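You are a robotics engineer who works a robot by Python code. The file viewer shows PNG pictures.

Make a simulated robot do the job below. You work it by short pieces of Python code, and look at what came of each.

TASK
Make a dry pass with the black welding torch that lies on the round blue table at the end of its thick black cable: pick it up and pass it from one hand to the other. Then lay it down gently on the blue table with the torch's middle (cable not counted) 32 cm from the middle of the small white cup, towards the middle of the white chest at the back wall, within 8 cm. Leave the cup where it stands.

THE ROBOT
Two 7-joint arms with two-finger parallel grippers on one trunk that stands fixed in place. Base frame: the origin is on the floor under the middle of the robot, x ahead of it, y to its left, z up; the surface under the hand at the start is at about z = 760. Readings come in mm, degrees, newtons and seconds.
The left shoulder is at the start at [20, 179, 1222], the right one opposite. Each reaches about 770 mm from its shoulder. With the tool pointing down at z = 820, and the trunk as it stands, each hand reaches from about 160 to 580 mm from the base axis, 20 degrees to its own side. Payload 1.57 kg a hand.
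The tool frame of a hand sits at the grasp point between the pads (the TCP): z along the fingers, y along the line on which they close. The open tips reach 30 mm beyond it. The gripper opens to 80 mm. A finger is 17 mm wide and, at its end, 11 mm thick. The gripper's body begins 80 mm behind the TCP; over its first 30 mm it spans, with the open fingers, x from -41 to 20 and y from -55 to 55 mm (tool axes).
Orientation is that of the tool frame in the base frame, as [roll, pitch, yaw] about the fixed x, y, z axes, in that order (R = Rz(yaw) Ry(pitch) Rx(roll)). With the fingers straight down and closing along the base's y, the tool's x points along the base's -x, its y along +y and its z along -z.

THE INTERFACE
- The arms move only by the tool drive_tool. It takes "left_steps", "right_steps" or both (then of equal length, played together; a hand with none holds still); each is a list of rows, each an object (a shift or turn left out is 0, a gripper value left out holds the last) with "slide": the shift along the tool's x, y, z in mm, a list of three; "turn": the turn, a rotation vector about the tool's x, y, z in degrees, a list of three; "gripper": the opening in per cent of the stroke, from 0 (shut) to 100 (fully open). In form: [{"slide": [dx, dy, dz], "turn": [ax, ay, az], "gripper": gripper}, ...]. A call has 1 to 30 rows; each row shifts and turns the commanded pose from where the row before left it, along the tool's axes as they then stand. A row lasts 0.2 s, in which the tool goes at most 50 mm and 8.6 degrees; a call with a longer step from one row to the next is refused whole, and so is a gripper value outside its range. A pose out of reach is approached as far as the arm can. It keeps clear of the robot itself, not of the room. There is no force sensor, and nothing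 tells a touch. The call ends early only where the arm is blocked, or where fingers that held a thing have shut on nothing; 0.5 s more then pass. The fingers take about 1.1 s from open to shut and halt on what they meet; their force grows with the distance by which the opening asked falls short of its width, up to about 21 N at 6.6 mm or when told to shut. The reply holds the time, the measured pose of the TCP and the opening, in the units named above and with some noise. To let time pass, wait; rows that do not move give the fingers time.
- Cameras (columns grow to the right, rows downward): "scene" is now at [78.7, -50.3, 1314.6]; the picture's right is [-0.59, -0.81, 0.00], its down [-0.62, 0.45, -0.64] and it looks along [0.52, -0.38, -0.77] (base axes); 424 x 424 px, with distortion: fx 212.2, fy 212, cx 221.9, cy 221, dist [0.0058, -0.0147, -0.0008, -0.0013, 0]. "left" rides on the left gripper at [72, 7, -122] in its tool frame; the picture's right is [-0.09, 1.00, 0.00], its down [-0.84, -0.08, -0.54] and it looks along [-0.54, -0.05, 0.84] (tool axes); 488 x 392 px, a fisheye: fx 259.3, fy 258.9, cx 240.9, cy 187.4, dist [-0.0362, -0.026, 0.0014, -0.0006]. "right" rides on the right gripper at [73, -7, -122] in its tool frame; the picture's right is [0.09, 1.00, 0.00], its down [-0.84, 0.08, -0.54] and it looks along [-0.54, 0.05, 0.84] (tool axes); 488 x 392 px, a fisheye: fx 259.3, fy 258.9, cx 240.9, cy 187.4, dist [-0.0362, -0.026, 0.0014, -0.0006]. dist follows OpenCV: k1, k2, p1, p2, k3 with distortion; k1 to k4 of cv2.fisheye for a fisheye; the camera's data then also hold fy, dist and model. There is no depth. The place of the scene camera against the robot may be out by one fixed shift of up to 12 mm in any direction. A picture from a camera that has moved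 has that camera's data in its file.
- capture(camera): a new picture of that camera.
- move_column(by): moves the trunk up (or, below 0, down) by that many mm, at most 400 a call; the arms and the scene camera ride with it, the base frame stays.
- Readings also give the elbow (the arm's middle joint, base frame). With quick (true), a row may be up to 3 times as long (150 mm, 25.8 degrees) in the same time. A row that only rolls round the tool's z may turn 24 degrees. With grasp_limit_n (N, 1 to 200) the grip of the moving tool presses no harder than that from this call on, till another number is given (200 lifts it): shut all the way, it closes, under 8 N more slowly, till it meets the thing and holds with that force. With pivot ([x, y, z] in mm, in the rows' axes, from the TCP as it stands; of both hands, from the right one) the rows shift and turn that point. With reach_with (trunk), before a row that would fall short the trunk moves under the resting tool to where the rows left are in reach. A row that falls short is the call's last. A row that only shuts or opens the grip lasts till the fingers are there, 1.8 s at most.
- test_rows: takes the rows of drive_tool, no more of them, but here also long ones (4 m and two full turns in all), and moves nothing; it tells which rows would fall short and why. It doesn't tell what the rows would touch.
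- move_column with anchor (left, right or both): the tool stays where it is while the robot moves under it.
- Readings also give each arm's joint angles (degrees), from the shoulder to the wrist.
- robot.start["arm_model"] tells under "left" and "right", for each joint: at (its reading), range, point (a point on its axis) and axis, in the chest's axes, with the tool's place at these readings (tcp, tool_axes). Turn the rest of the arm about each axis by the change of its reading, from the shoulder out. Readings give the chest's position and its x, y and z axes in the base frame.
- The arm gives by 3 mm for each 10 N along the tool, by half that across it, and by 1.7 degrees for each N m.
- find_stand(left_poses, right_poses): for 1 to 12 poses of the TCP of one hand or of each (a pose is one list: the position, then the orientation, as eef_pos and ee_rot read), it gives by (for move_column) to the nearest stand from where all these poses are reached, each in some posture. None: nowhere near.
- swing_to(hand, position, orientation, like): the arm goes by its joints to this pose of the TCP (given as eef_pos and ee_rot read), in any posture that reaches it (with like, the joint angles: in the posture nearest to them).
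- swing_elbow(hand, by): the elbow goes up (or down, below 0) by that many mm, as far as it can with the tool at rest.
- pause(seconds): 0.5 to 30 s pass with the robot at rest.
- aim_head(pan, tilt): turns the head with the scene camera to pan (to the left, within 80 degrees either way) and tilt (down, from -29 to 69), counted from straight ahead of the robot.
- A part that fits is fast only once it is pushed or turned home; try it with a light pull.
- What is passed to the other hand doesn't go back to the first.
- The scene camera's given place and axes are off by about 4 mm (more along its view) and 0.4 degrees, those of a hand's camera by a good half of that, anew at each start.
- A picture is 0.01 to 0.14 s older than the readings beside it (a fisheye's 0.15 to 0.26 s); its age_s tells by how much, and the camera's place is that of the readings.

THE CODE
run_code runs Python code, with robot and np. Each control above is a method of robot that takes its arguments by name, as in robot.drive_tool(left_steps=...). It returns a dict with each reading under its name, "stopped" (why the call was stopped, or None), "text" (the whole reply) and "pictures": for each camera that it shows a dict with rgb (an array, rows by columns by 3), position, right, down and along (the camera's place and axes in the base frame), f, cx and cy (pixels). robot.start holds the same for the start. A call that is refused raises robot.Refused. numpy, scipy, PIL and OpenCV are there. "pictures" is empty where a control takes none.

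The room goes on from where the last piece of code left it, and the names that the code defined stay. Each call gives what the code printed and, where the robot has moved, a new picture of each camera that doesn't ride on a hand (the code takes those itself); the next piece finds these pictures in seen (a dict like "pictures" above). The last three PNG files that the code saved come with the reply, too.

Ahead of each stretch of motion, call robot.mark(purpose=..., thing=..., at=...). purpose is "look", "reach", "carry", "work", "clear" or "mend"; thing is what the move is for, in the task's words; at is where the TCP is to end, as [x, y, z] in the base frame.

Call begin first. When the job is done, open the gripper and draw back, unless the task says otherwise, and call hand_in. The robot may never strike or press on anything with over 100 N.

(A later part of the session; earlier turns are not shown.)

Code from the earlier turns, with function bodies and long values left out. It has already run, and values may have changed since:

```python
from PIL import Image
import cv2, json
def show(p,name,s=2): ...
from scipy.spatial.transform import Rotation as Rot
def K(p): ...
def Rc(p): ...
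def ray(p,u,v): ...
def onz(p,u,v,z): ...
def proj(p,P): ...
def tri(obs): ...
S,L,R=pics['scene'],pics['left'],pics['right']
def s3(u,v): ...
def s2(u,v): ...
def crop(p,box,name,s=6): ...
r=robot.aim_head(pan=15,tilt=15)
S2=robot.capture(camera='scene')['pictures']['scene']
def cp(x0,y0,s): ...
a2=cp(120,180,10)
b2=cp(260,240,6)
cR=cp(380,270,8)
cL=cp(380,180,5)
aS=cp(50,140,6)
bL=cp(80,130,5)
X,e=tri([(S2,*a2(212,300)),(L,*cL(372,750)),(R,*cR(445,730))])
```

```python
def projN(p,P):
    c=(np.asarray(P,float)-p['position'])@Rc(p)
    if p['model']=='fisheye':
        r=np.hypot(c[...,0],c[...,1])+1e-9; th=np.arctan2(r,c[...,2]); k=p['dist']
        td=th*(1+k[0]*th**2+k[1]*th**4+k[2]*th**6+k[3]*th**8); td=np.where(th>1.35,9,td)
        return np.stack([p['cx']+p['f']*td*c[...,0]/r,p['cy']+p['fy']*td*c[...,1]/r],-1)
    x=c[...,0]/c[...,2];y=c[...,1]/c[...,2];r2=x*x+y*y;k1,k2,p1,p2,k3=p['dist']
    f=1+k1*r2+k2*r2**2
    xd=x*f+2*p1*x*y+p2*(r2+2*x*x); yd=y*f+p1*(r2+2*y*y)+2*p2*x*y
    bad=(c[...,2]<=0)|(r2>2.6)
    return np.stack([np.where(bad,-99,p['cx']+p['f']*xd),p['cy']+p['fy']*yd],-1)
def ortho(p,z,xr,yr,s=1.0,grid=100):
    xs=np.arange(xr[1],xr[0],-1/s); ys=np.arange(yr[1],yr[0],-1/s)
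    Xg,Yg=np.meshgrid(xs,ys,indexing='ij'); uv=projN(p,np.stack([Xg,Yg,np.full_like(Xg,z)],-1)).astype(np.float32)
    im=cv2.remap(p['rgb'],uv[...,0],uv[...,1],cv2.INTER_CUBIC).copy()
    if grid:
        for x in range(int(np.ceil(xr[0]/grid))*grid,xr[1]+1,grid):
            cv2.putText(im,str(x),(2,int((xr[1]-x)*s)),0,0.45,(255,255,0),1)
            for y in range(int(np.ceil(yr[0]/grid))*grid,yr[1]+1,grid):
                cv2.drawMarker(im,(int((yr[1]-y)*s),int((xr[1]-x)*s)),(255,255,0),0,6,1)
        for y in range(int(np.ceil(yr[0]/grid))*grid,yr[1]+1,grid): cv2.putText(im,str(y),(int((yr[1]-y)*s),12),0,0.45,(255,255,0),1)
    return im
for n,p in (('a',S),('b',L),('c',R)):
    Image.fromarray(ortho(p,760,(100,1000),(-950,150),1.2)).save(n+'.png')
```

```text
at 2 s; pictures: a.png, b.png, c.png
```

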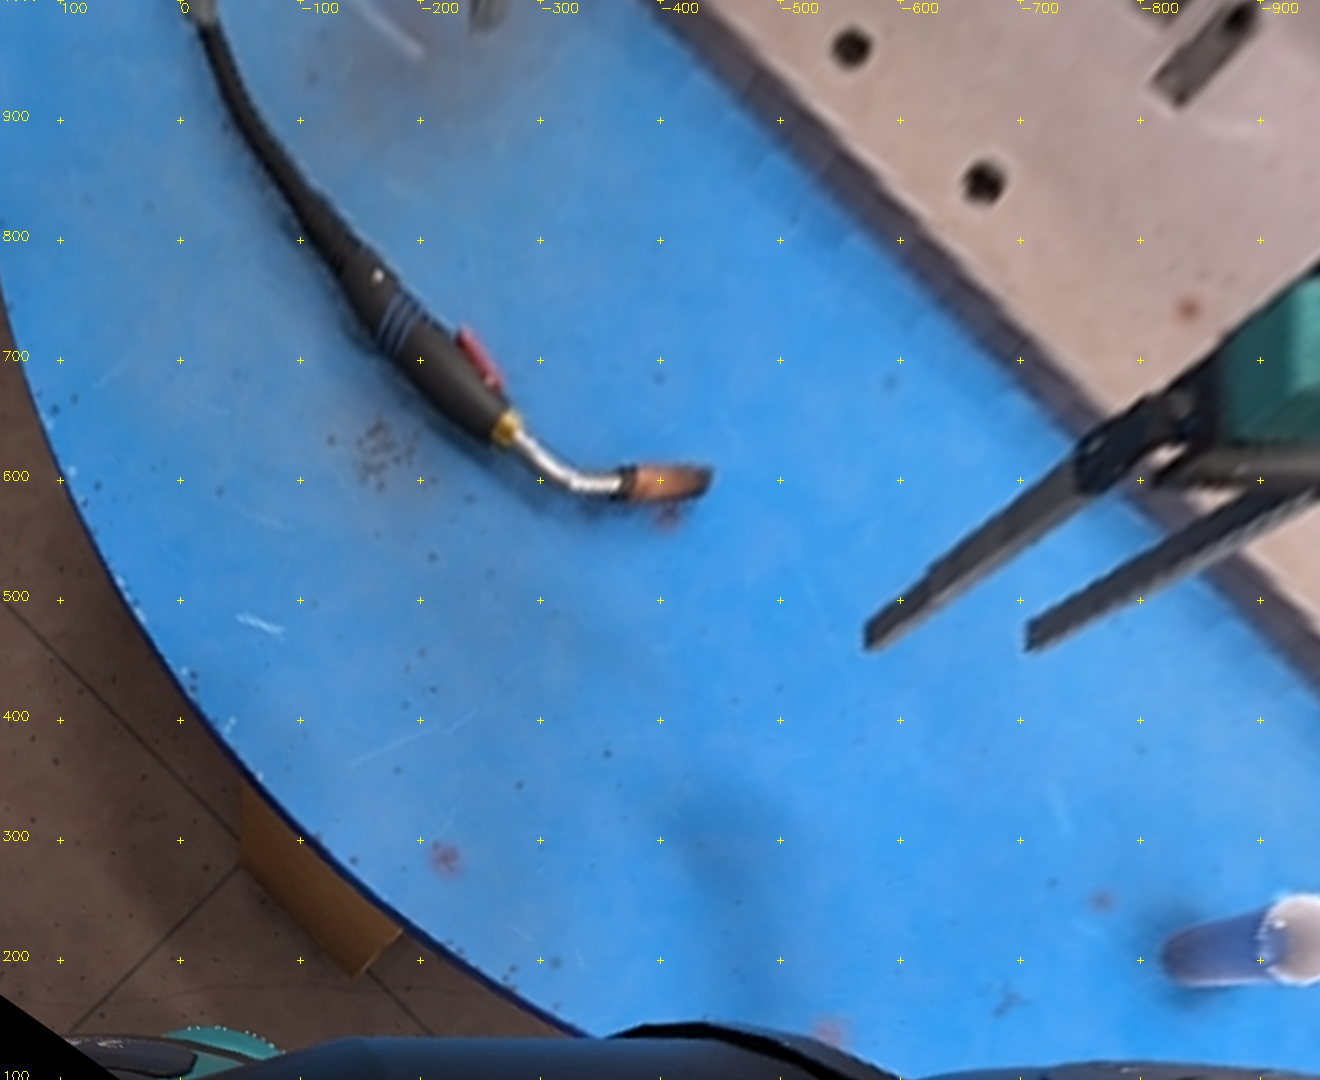

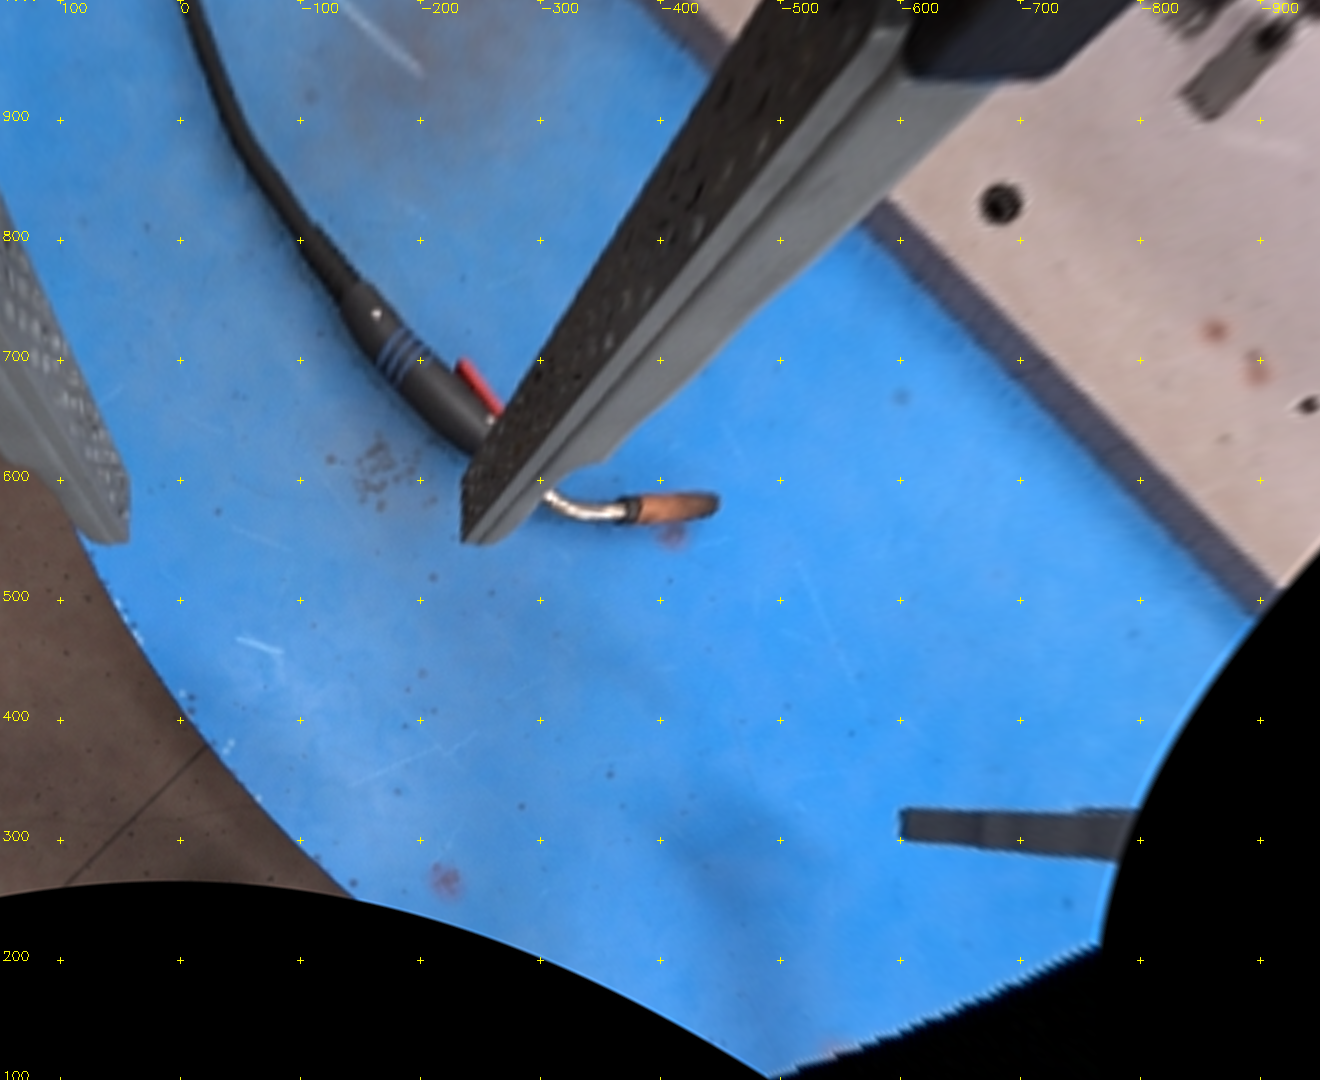

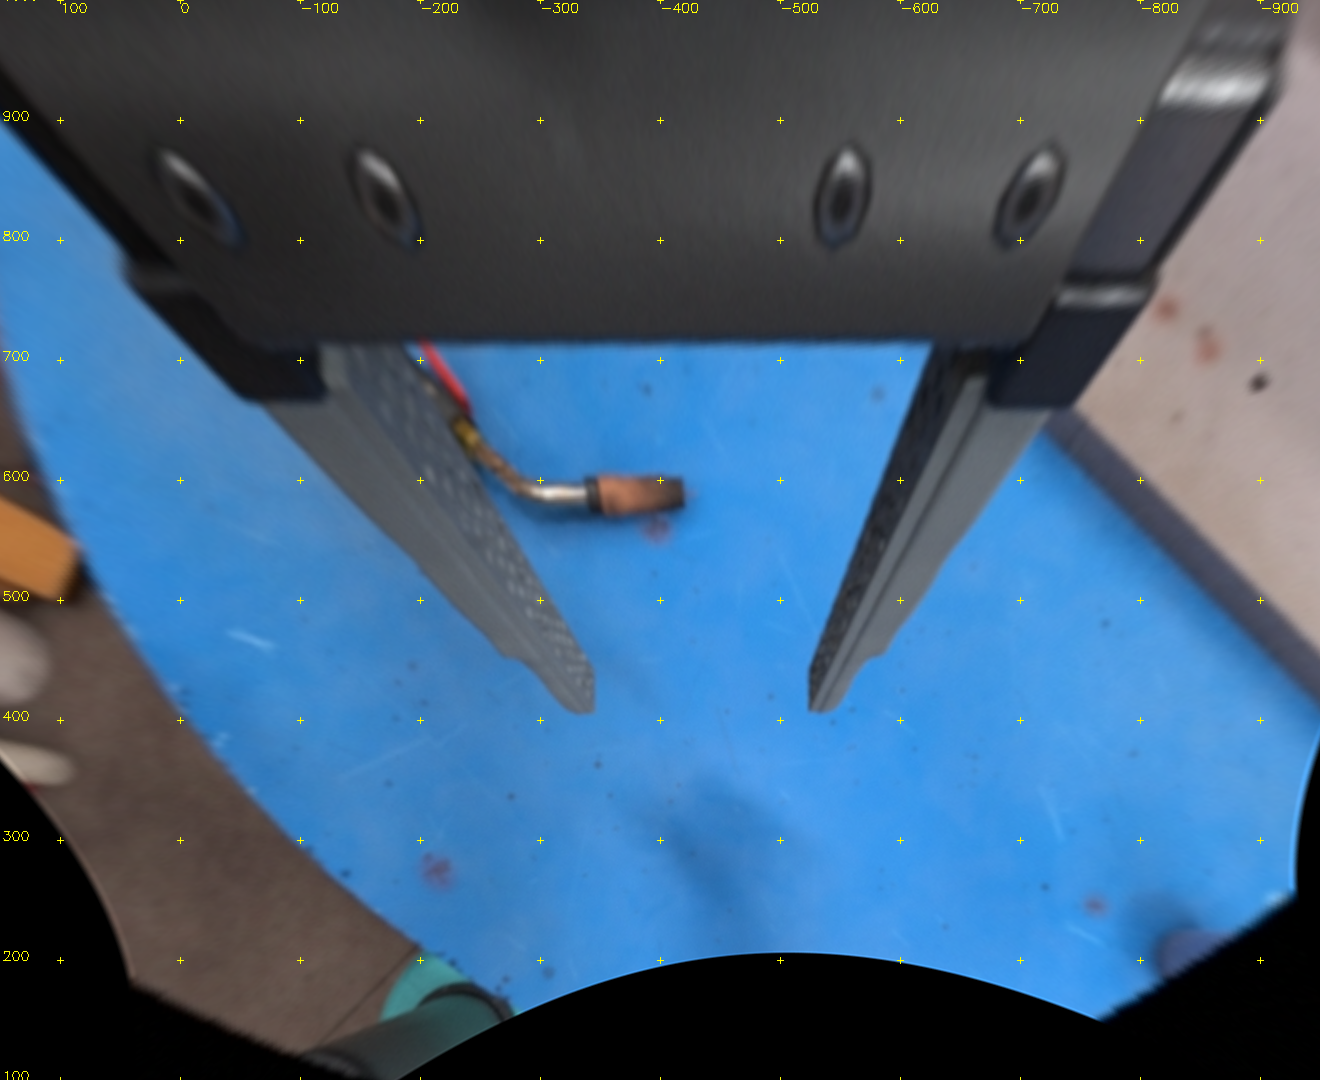

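```python
from scipy.optimize import least_squares
M=[[(445,858),(446,880),(437,870)],[(607,753),(610,774),(598,764)],[(519,785),(521,806),(511,796)],[(397,770),(398,791),(389,783)],
[(432,557),(433,577),None],[(890,382),(901,397),(877,394)],[(659,378),None,(646,389)],[(1102,901),None,(1094,906)],
[None,(1068,903),(1045,887)],[None,(1133,634),(1105,623)],[(331,440),(331,459),None],[(556,963),None,(548,972)],[(353,861),(352,883),(345,873)],
[None,(851,733),(833,722)],[(423,652),(422,673),(412,665)],[(422,57),(422,76),None]]
obs=[]
for i,m in enumerate(M):
    for (n,p),q in zip((('scene',S),('left',L),('right',R)),m):
        if q: obs.append((i,n,p,proj(p,[1000-q[1]/1.2,150-q[0]/1.2,760])))
obs.append((10,'scene',S2,np.array(b2(356,889)))); obs.append((15,'scene',S2,np.array(b2(397,473))))
nt=len(M)
free={'screw1':[('scene',S,aS(546,291)),('left',L,bL(692,427)),('scene',S2,b2(399,688))],
'screw2':[('scene',S,aS(738,308)),('left',L,bL(464,290)),('scene',S2,b2(636,871))],
'trig':[('scene',S,aS(675,290)),('left',L,bL(538,370)),('scene',S2,b2(553,783))],
'tip':[('scene',S,aS(1043,268)),('left',L,bL(86,198)),('right',R,s2(487,486))],
'nozb':[('scene',S,aS(957,312)),('left',L,bL(203,173)),('right',R,s2(570,488))],
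'chest':[('scene',S2,a2(212,300)),('left',L,cL(372,750)),('right',R,cR(445,730))]}
for j,(k,v) in enumerate(free.items()):
    for n,p,uv in v: obs.append((nt+j,n,p,np.array(uv)))
def fix(p,n,c):
    i={'scene':0,'left':6,'right':12}[n]; q=dict(p); Rm=Rc(p)
    q['position']=p['position']+Rm@c[i:i+3]+(c[18:21] if n=='scene' else 0)
    Rm=Rm@Rot.from_rotvec(np.radians(c[i+3:i+6])).as_matrix()
    q['right'],q['down'],q['along']=Rm.T
    return q
sig=np.array([2.5,2.5,4,.25,.25,.25, 1.5,1.5,2.5,.15,.15,.15, 1.5,1.5,2.5,.15,.15,.15, 6,6,6])
x0=np.r_[np.zeros(21),760,np.ravel([onz([o for o in obs if o[0]==i][0][2],*[o for o in obs if o[0]==i][0][3],760)[:2] for i in range(nt)]),np.ravel([tri([(p,*uv) for n,p,uv in v])[0] for v in free.values()])]
def res(x,sz):
    c=x[:21];P=[np.r_[x[22+2*i:24+2*i],x[21]] for i in range(nt)]+list(x[22+2*nt:].reshape(-1,3))
    return np.r_[np.ravel([(proj(fix(p,n,c),P[i])-uv)/0.5 for i,n,p,uv in obs]),c/sig,(x[21]-760)/sz]
for sz in (1,20):
    o=least_squares(res,x0,args=(sz,),loss='soft_l1'); x=o.x
    print('cost',o.cost,'z',x[21],np.sqrt(np.linalg.inv(o.jac.T@o.jac)[21,21])); print(np.array2string(x[:21],precision=2))
    print(dict(zip(free,x[22+2*nt:].reshape(-1,3))))
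cal=x[:21]
```

```text
cost 16.007287302128262 z 760.5577996409882 1.1575982090415757
[ 0.67  1.88  0.01  0.04  0.13 -0.38  1.01  0.27 11.92  0.06  0.22 -0.11
 -1.15 -0.76 -0.26  0.06 -0.17  0.06 -5.11  3.8  -4.11]
{'screw1': array([ 709.4, -152. ,  795.5]), 'screw2': array([ 628.1, -237.8,  797. ]), 'trig': array([ 683., -220.,  781.]), 'tip': array([ 574.1, -423.2,  775. ]), 'nozb': array([ 567.8, -352.5,  778.7]), 'chest': array([2053. , 1456.1,  903.8])}
cost 14.395299643213438 z 767.4828409483052 4.921289065443316
[ 0.78  1.65 -0.9   0.04  0.13 -0.39  0.03  0.17  7.82  0.07  0.17 -0.11
 -0.07  0.08 -4.93  0.05 -0.1   0.08 -5.23  2.24 -2.18]
{'screw1': array([ 704.5, -152.7,  801.9]), 'screw2': array([ 623.7, -237.9,  803.4]), 'trig': array([ 678.2, -220.2,  787.5]), 'tip': array([ 570. , -421.9,  781.8]), 'nozb': array([ 563.8, -351.7,  785.4]), 'chest': array([2032.8, 1439.9,  911.4])}
at 2 s; pictures: none, as the robot has not moved
```

```python
o=least_squares(res,x0,args=(1,),loss='soft_l1'); cal=o.x[:21]
Sf,S2f,Lf,Rf=fix(S,'scene',cal),fix(S2,'scene',cal),fix(L,'left',cal),fix(R,'right',cal)
Image.fromarray(ortho(Lf,778,(500,900),(-450,0),2.6,50)).save('a.png')
Image.fromarray(ortho(S2f,772,(500,1700),(-500,200),1.0,100)).save('b.png')
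im=np.hstack([np.array(Image.fromarray(p['rgb']).crop((130,115,350,215)).resize((1320,600),Image.BICUBIC)) for p in (L,)])
im2=np.array(Image.fromarray(R['rgb']).crop((130,115,350,215)).resize((1320,600),Image.BICUBIC))
Image.fromarray(np.vstack([im,im2])).save('c.png')
for P in ([333,-447+45,938.6],[333,-447-45,938.6],[422.2,-77.4+45,1099.4],[422.2,-77.4-45,1099.4]):
    print(proj(Sf,P)*3+1,proj(S2f,P)*3+1,proj(Lf,P)*2+.5,proj(Rf,P)*2+.5)
```

```text
[818.6 565.4] [713.1 703.9] [ 57.  174.5] [622.5 323.2]
[888.5 527.4] [-1907.8 -1167.2] [  8.5 206.7] [351.  300.2]
[252.7 515.2] [ 923.2 1006.5] [623.3 298.4] [1029.8  608.3]
[416.2 459.4] [1107.4 1040.5] [335.6 321.9] [1002.4  647.7]
at 2 s; pictures: a.png, b.png, c.png
```

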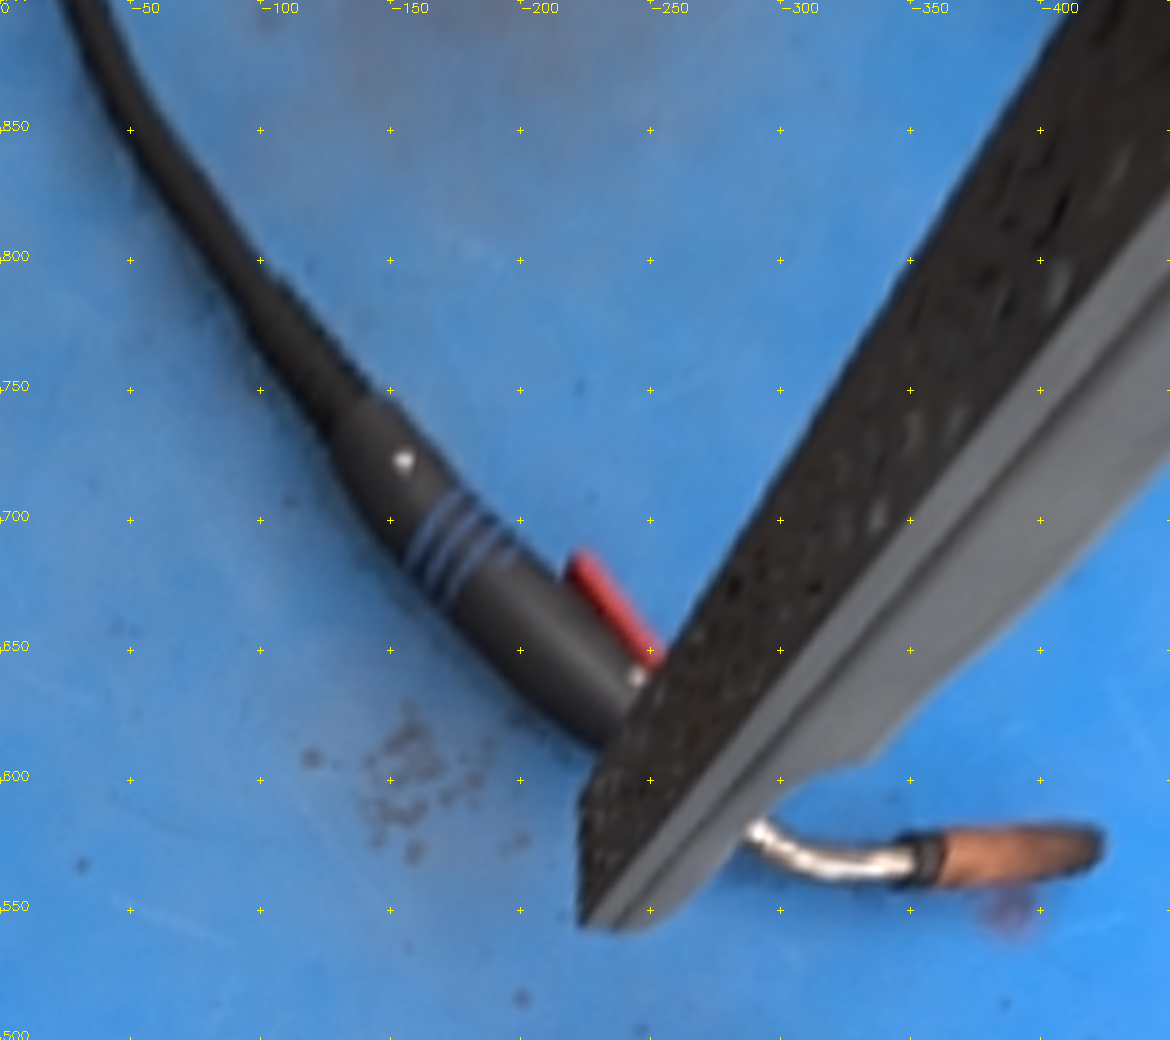

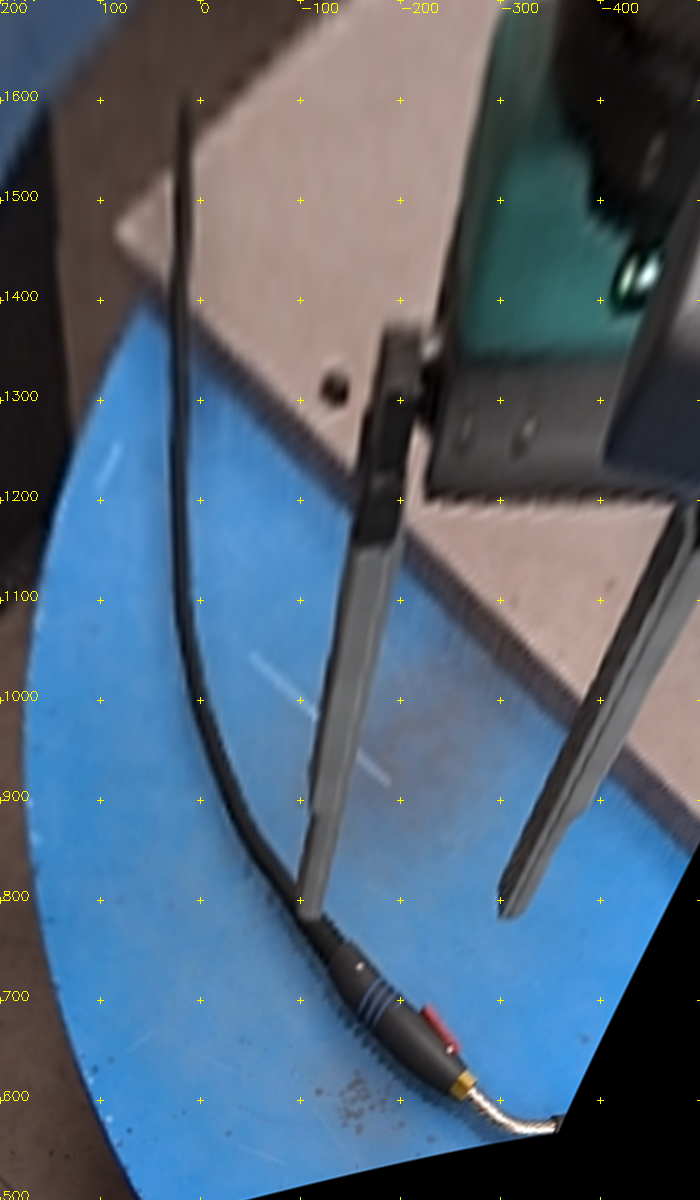

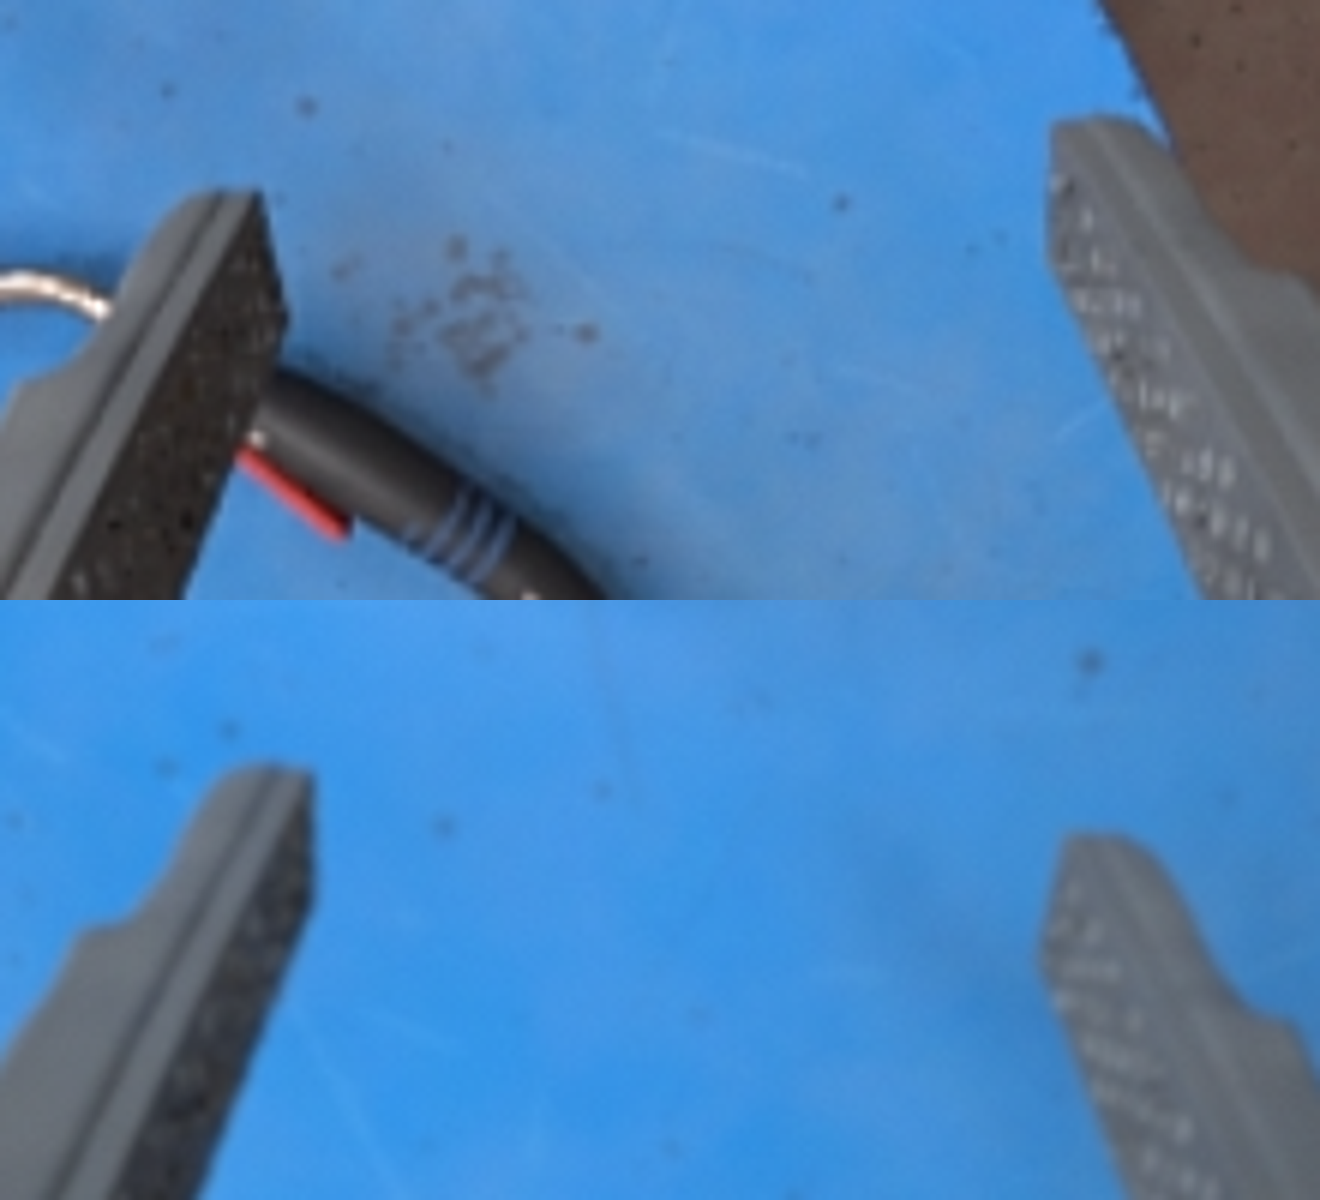

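```python
crop(S,(355,170,405,215),'a.png',16)
cc=cp(355,170,16)
Xc=o.x[22+2*nt:].reshape(-1,3)[-1]
cs=np.array([onz(S2f,*a2(*uv),Xc[2]) for uv in [(212,300),(835,243),(172,258),(715,205)]]); chest=cs.mean(0); print(cs,chest)
for z in (760,): print('cup base',onz(Sf,*s3(1125,594),z))
for z in (810,820,830): print('cup top',onz(Sf,*s3(1147,562),z))
AM=robot.start['arm_model']
def fk(h,q,cz=1221.):
    m=AM[h]; Rm=np.eye(3); t=np.zeros(3); pts=[]
    for a,p,ax,qi in zip(m['at'],m['point'],m['axis'],q):
        p=np.array(p);ax=np.array(ax);ax=ax/np.linalg.norm(ax)
        pts.append(Rm@p+t)
        Ri=Rot.from_rotvec(ax*np.radians(qi-a)).as_matrix()
        t=Rm@(p-Ri@p)+t; Rm=Rm@Ri
    off=np.array([0.4,0.3,cz+1.5])
    return Rm@np.array(m['tcp'])+t+off, Rm@np.array(m['tool_axes']).T, np.array(pts)+off
def toolR(head,down,roll=0,camtop=True):
    # fingers point along heading, 'down' deg below horizontal; roll about the horizontal heading axis
    h=np.array([np.cos(np.radians(head)),np.sin(np.radians(head)),0]); d=np.radians(down)
    z=h*np.cos(d)+np.array([0,0,-np.sin(d)]); x=h*np.sin(d)+np.array([0,0,np.cos(d)])
    if not camtop: x=-x
    return Rot.from_rotvec(h*np.radians(roll)).as_matrix()@np.array([x,np.cross(z,x),z]).T
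def pose(P,Rm): return [float(v) for v in np.r_[P,Rot.from_matrix(Rm).as_euler('xyz',degrees=True)]]
H0=np.array([735,-137,778.]); U=np.array([-0.69,-0.724,0]); 
for down in (40,45,50,55,60):
  for roll in (0,-10,-20):
    Rm=toolR(46.4,down,roll); P=H0+68*U-15*Rm[:,2]
    print('R',down,roll,(P-210*Rm[:,2]),robot.find_stand(right_poses=[pose(P,Rm)])['text'][:150])
for down in (30,35,40):
  for d in (720,735,745,755):
    Rm=toolR(-63,down); P=np.array([20+d*np.cos(np.radians(-63)),179+d*np.sin(np.radians(-63)),778])-16*Rm[:,2]
    print('L',down,d,robot.find_stand(left_poses=[pose(P,Rm)])['text'][:150])
```

```text
[[2003.7 1421.1  903.8]
 [2514.5  912.2  903.8]
 [2193.7 1608.6  903.8]
 [2734.2 1162.9  903.8]] [2361.5 1276.2  903.8]
cup base [ 197.3 -847.4  760. ]
cup top [ 199.6 -848.9  810. ]
cup top [ 197.1 -832.8  820. ]
cup top [ 194.5 -816.7  830. ]
R 40 0 [ 569.2 -311.1  922.6] by: None
R 40 -10 [ 551.  -293.7  920.4] by: None
R 40 -20 [ 533.4 -276.9  913.9] by: -200.0
R 45 0 [ 578.4 -301.4  937.1] by: None
R 45 -10 [ 558.4 -282.4  934.7] by: None
R 45 -20 [ 539.  -263.9  927.5] by: -200.0
R 50 0 [ 588.3 -291.   950.4] by: None
R 50 -10 [ 566.7 -270.3  947.7] by: None
R 50 -20 [ 545.7 -250.3  940. ] by: None
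R 55 0 [ 599.1 -279.7  962.3] by: None
R 55 -10 [ 575.9 -257.6  959.5] by: None
R 55 -20 [ 553.4 -236.2  951.2] by: None
R 60 0 [ 610.5 -267.7  972.9] by: None
R 60 -10 [ 586.  -244.4  969.9] by: None
R 60 -20 [ 562.2 -221.7  961.1] by: None
L 30 720 by: None
L 30 735 by: None
L 30 745 by: None
L 30 755 by: None
L 35 720 by: None
L 35 735 by: None
L 35 745 by: None
L 35 755 by: None
L 40 720 by: None
L 40 735 by: None
L 40 745 by: None
L 40 755 by: None
at 2 s; pictures: scene, a.png
```

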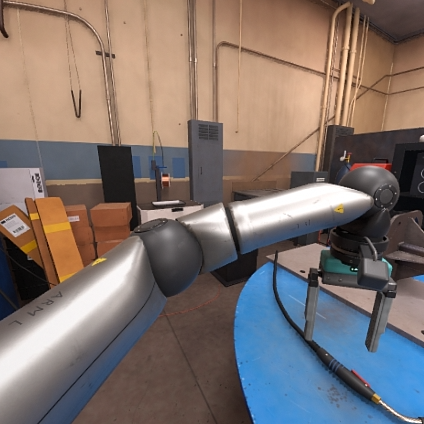

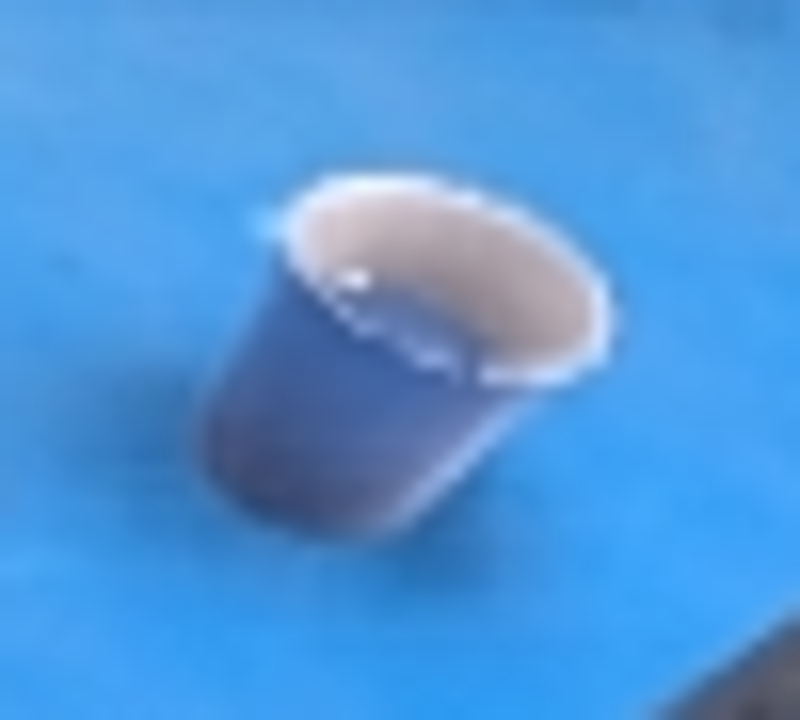

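```python
from scipy.spatial.transform import Slerp
from scipy.optimize import minimize
print('cup',onz(Sf,*cc(315,465),760),[onz(Sf,*cc(448,280),z) for z in (805,812,820)])
cup=onz(Sf,*cc(315,465),760)[:2]
dv=chest[:2]-cup; dv/=np.linalg.norm(dv); target=cup+320*dv; print('target',target)
rg=AM['left']['range']
f=lambda q: np.linalg.norm(fk('left',q,950)[0]-np.r_[target,785])
oo=minimize(f,[90,-20,-80,50,-80,20,0],bounds=rg); print('left TCP nearest to target',oo.fun,oo.x)
print('max wrist',max((np.linalg.norm(fk('right',[90,0,0,e,0,0,0])[2][5]-fk('right',[90,0,0,e,0,0,0])[2][1]),e) for e in range(2,40)))
st=r
def cur(h): return np.array(st[h+'_eef_pos'],float),Rot.from_euler('xyz',st[h+'_ee_rot'],degrees=True).as_matrix()
def prof(n,ramp=3):
    w=np.array([min(1,(i+.5)/ramp,(n-i-.5)/ramp) for i in range(n)]); return np.cumsum(w)/w.sum()
def seg(A,B,n,back=0,ts=None,bulge=(0,0,0)):
    sl=Slerp([0,1],Rot.from_matrix([A[1],B[1]])); a=A[0]-back*A[1][:,2]; b=B[0]-back*B[1][:,2]; out=[]
    for t in (prof(n) if ts is None else ts):
        t=min(1,t); Rm=sl(t).as_matrix(); out.append((a+(b-a)*t+back*Rm[:,2]+4*t*(1-t)*np.array(bulge),Rm))
    return out
def rows(A,poses,grip=None):
    out=[];P,Rm=A
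    for i,(P2,R2) in enumerate(poses):
        d={'slide':[float(v) for v in Rm.T@(P2-P)],'turn':[float(v) for v in Rot.from_matrix(Rm.T@R2).as_rotvec(degrees=True)]}
        g=grip[i] if isinstance(grip,(list,np.ndarray)) else grip
        if g is not None: d['gripper']=float(g)
        out.append(d);P,Rm=P2,R2
    return out
def mx(rs): return len(rs),round(max(np.linalg.norm(x['slide']) for x in rs),1),round(max(np.linalg.norm(x['turn']) for x in rs),1)
V=np.array([0.724,-0.69,0])
Rh=toolR(38,35); Ph=H0+50*U-10*V-16*Rh[:,2]
print(Ph,Ph-210*Rh[:,2])
rr=rows(cur('right'),seg(cur('right'),(Ph+[0,0,290],Rh),22,back=210))
ll=rows(cur('left'),seg(cur('left'),(np.array([475,-10,1165.]),toolR(-95,58)),22,back=100))
print(mx(rr),mx(ll))
print(robot.test_rows(left_steps=ll,right_steps=rr)['text'])
r2=rr+rows((Ph+[0,0,290],Rh),[(Ph+[0,0,230],Rh),(Ph+[8,0,230],Rh),(Ph+[16,0,230],Rh),(Ph+[24,0,230],Rh)])
print(robot.test_rows(right_steps=r2)['text'])
```

```text
cup [ 195.6 -841.3  760. ] [array([ 199.7, -858.4,  805. ]), array([ 197.9, -847.1,  812. ]), array([ 195.9, -834.2,  820. ])]
target [ 424.5 -617.6]
left TCP nearest to target 201.20321710954858 [ 67.6 -23.  -90.   57.7   0.   -6.    0.3]
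max wrist (np.float64(562.8351954600809), 12)
[ 682.9 -174.4  787.2] [ 547.4 -280.3  907.6]
(22, np.float64(27.4), np.float64(7.7)) (22, np.float64(6.4), np.float64(4.7))
every row is in reach
right hand would fall short: row 26 (row 26: the arm is stretched; short by 6.0 mm and 0.0 degrees; the last pose is in reach with the trunk moved by -50.0 mm; with reach_with the robot looks for a place from which the rows are in reach)
at 2 s; pictures: scene
```

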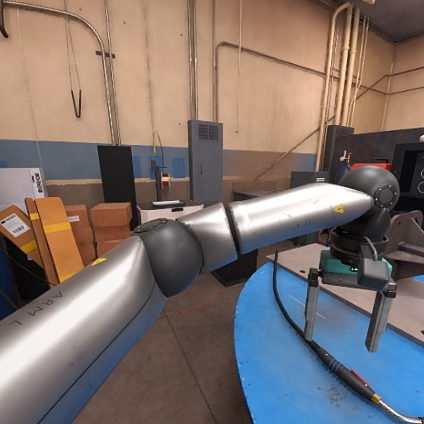

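```python
def brief(r):
    global st
    st=r
    print('stopped',r['stopped'],'t',r['t'],'chest',r['chest position'])
    for h in('left','right'): print(h,r[h+'_eef_pos'],r[h+'_ee_rot'],'gap',r[h+'_finger_gap'],'q',r[h+'_joint angles'],'elb',r[h+'_elbow'])
def grab(save=True):
    out={}
    for c in('scene','left','right'):
        p=robot.capture(camera=c)['pictures'][c]; out[c]=fix(p,c,cal); out[c]['raw']=p
        if save: show(p,c+'.png',3 if c=='scene' else 2)
    return out
robot.mark(purpose="reach",thing="black welding torch",at=[float(v) for v in Ph])
robot.aim_head(pan=-22,tilt=32)
brief(robot.drive_tool(left_steps=ll,right_steps=rr))
if st['stopped'] is None and np.linalg.norm(cur('right')[0]-Ph-[0,0,290])<10 and st['right_elbow'][2]>1100:
    brief(robot.move_column(by=-230))
G1=grab()
```

```text
stopped None t 7.9 chest [0.1, 1.1, 1221.0]
left [474.8, -9.2, 1164.7] [180.0, -32.1, -95.0] gap 79.7 q [93.9, 23.5, -71.0, 71.7, -70.3, 87.6, -43.0] elb [297.6, 271.9, 1252.2]
right [685.6, -174.9, 1076.6] [180.0, -54.8, 37.7] gap 80.3 q [67.3, 19.8, -21.7, 44.6, 62.8, -64.0, 139.8] elb [288.0, -271.4, 1138.3]
stopped None t 11.2 chest [-0.2, 0.1, 991.8]
left [475.2, -10.3, 935.0] [180.0, -32.0, -95.1] gap 79.7 q [94.1, 23.5, -71.3, 71.7, -70.1, 87.5, -43.1] elb [294.1, 269.8, 1022.1]
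right [684.6, -175.3, 848.5] [179.9, -54.8, 37.8] gap 80.3 q [67.1, 19.7, -21.1, 45.0, 62.2, -64.4, 139.8] elb [286.8, -267.7, 905.6]
at 11 s; pictures: scene, scene.png, left.png, right.png
```

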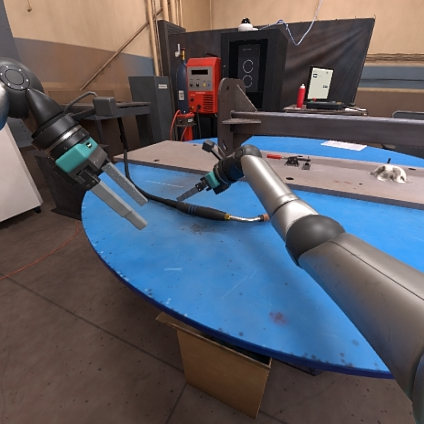

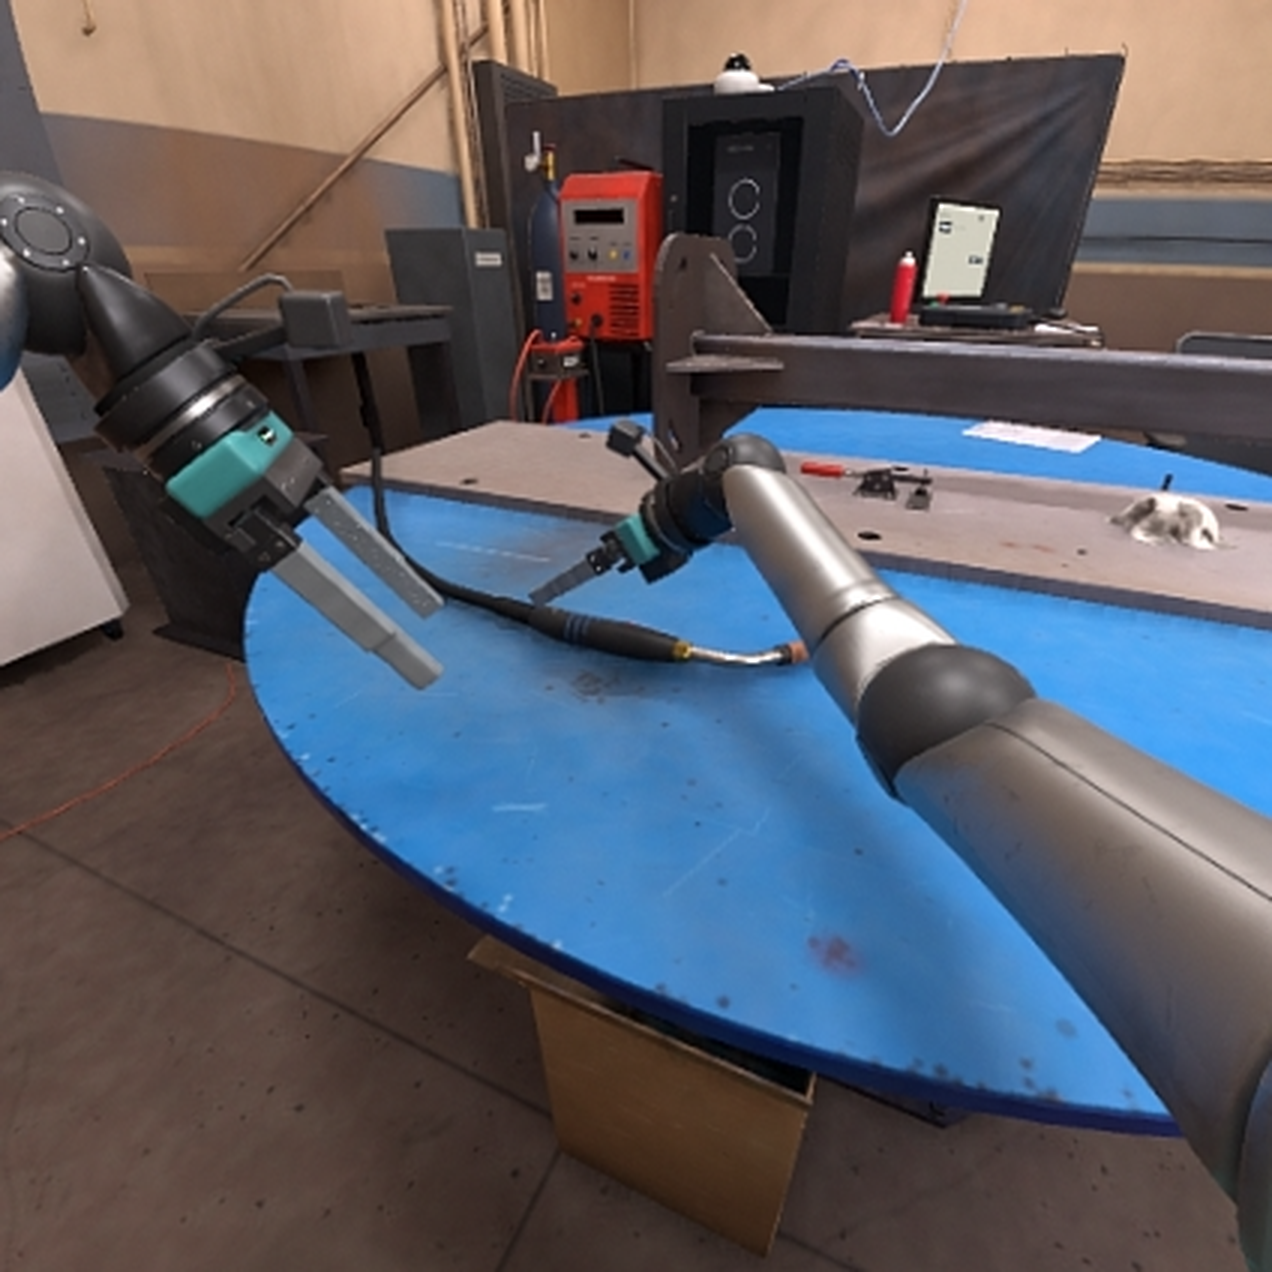

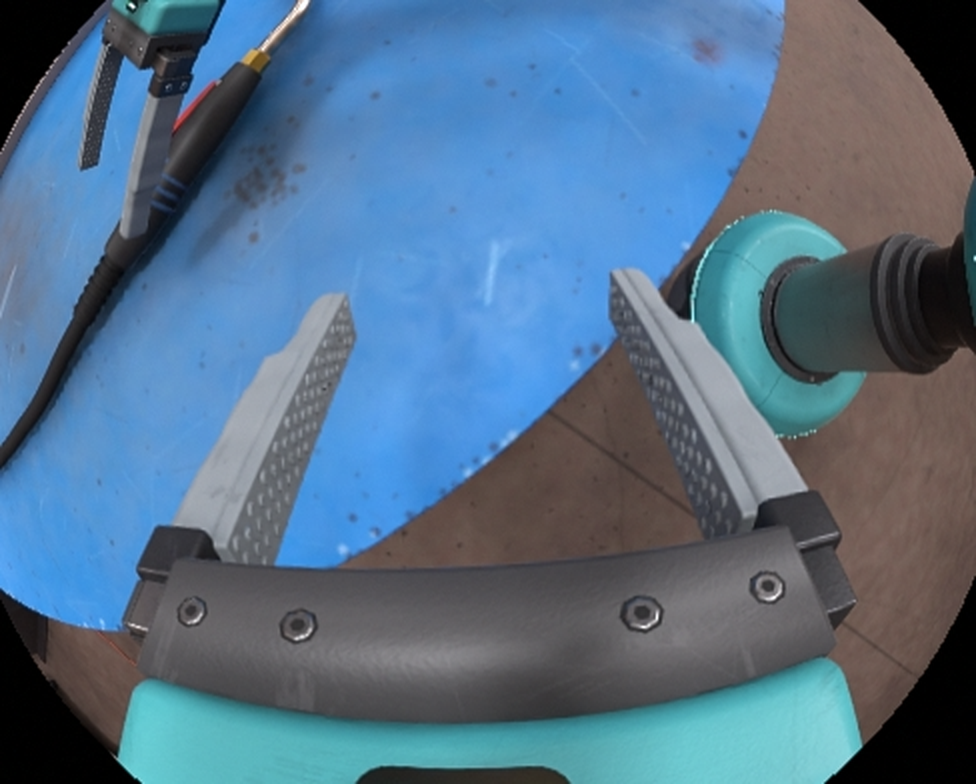

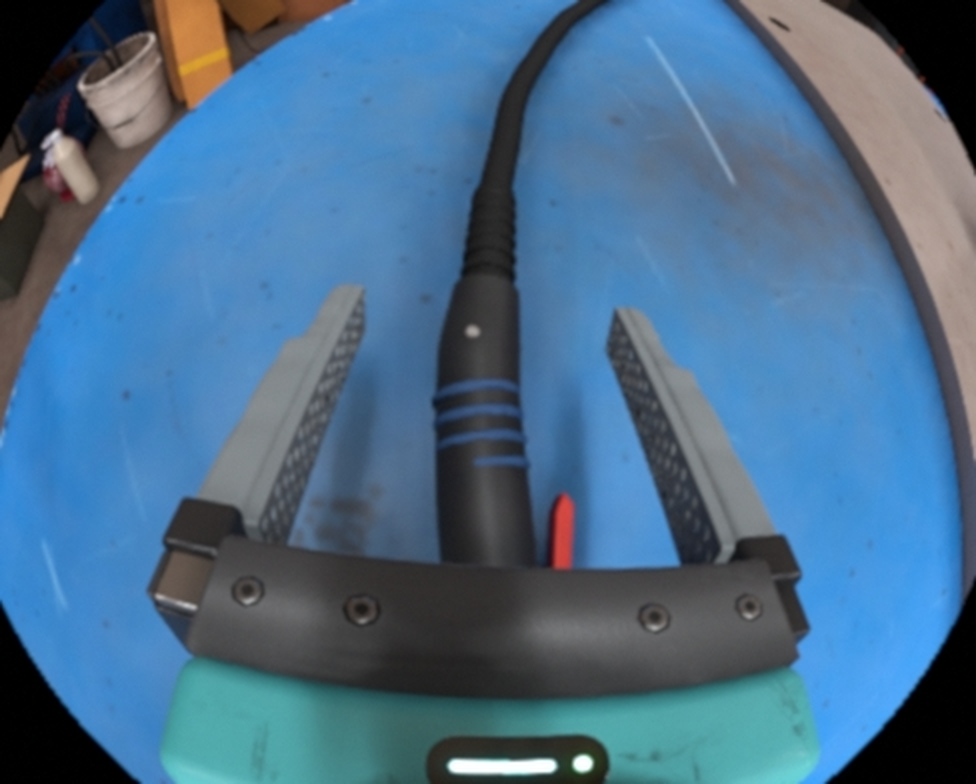

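```python
def avg(c,n=6):
    ps=[robot.capture(camera=c)['pictures'][c] for _ in range(n)]
    q=fix(ps[0],c,cal); q['rgb']=np.mean([p['rgb'] for p in ps],0).astype(np.uint8); return q
def gam(p,g=0.55):
    q=dict(p); q['rgb']=(255*(p['rgb']/255.)**g).astype(np.uint8); return q
A=avg('scene')
crop(gam(A),(85,85,185,215),'a.png',9)
o_,d_=ray(S2f,*b2(100,65))
for x in (1000,1050,1100,1150,1200,1300,1400): 
    P=o_+d_*(x-o_[0])/d_[0]; print(P,proj(A,P)*3+1,proj(Sf,P)*3+1)
crop(gam(S2),(250,225,320,320),'b.png',10)
Image.fromarray(ortho(gam(G1['right'],.7),778,(600,1050),(-300,100),2.6,50)).save('c.png')
print('screw1',tri([(Sf,*aS(546,291)),(Lf,*bL(692,427)),(S2f,*b2(399,688)),(G1['right'],*s2(472,331))]))
print('scratch',tri([(Sf,*aS(495,136)),(Lf,*bL(678,688)),(G1['right'],*s2(735,185))]))
print('spot',tri([(Sf,*aS(576,445)),(Lf,*bL(739,203)),(G1['left'],*s2(254,238)),(A,*s3(533,688))]))
```

```text
[1000.    22.6 1009.2] [333.5 365.1] [107.3 332.9]
[1050.    22.2  989. ] [339.8 377.8] [113.5 335.5]
[1100.    21.7  968.8] [345.4 389.1] [119.1 337.8]
[1150.    21.3  948.6] [350.3 399. ] [124.1 339.9]
[1200.    20.8  928.4] [354.7 408. ] [128.6 341.8]
[1300.    19.9  888. ] [362.3 423.3] [136.5 345. ]
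[1400.    19.   847.7] [368.5 435.9] [143.2 347.8]
screw1 (array([ 709.2, -151.9,  796. ]), [0.7, 0.1, 0.8, 0.6])
scratch (array([ 928. , -194.7,  764.1]), [0.5, 0.5, 0.4])
spot (array([ 613.8, -116.7,  766.5]), [4.9, 4.2, 2.3, 11.2])
at 11 s; pictures: a.png, b.png, c.png
```

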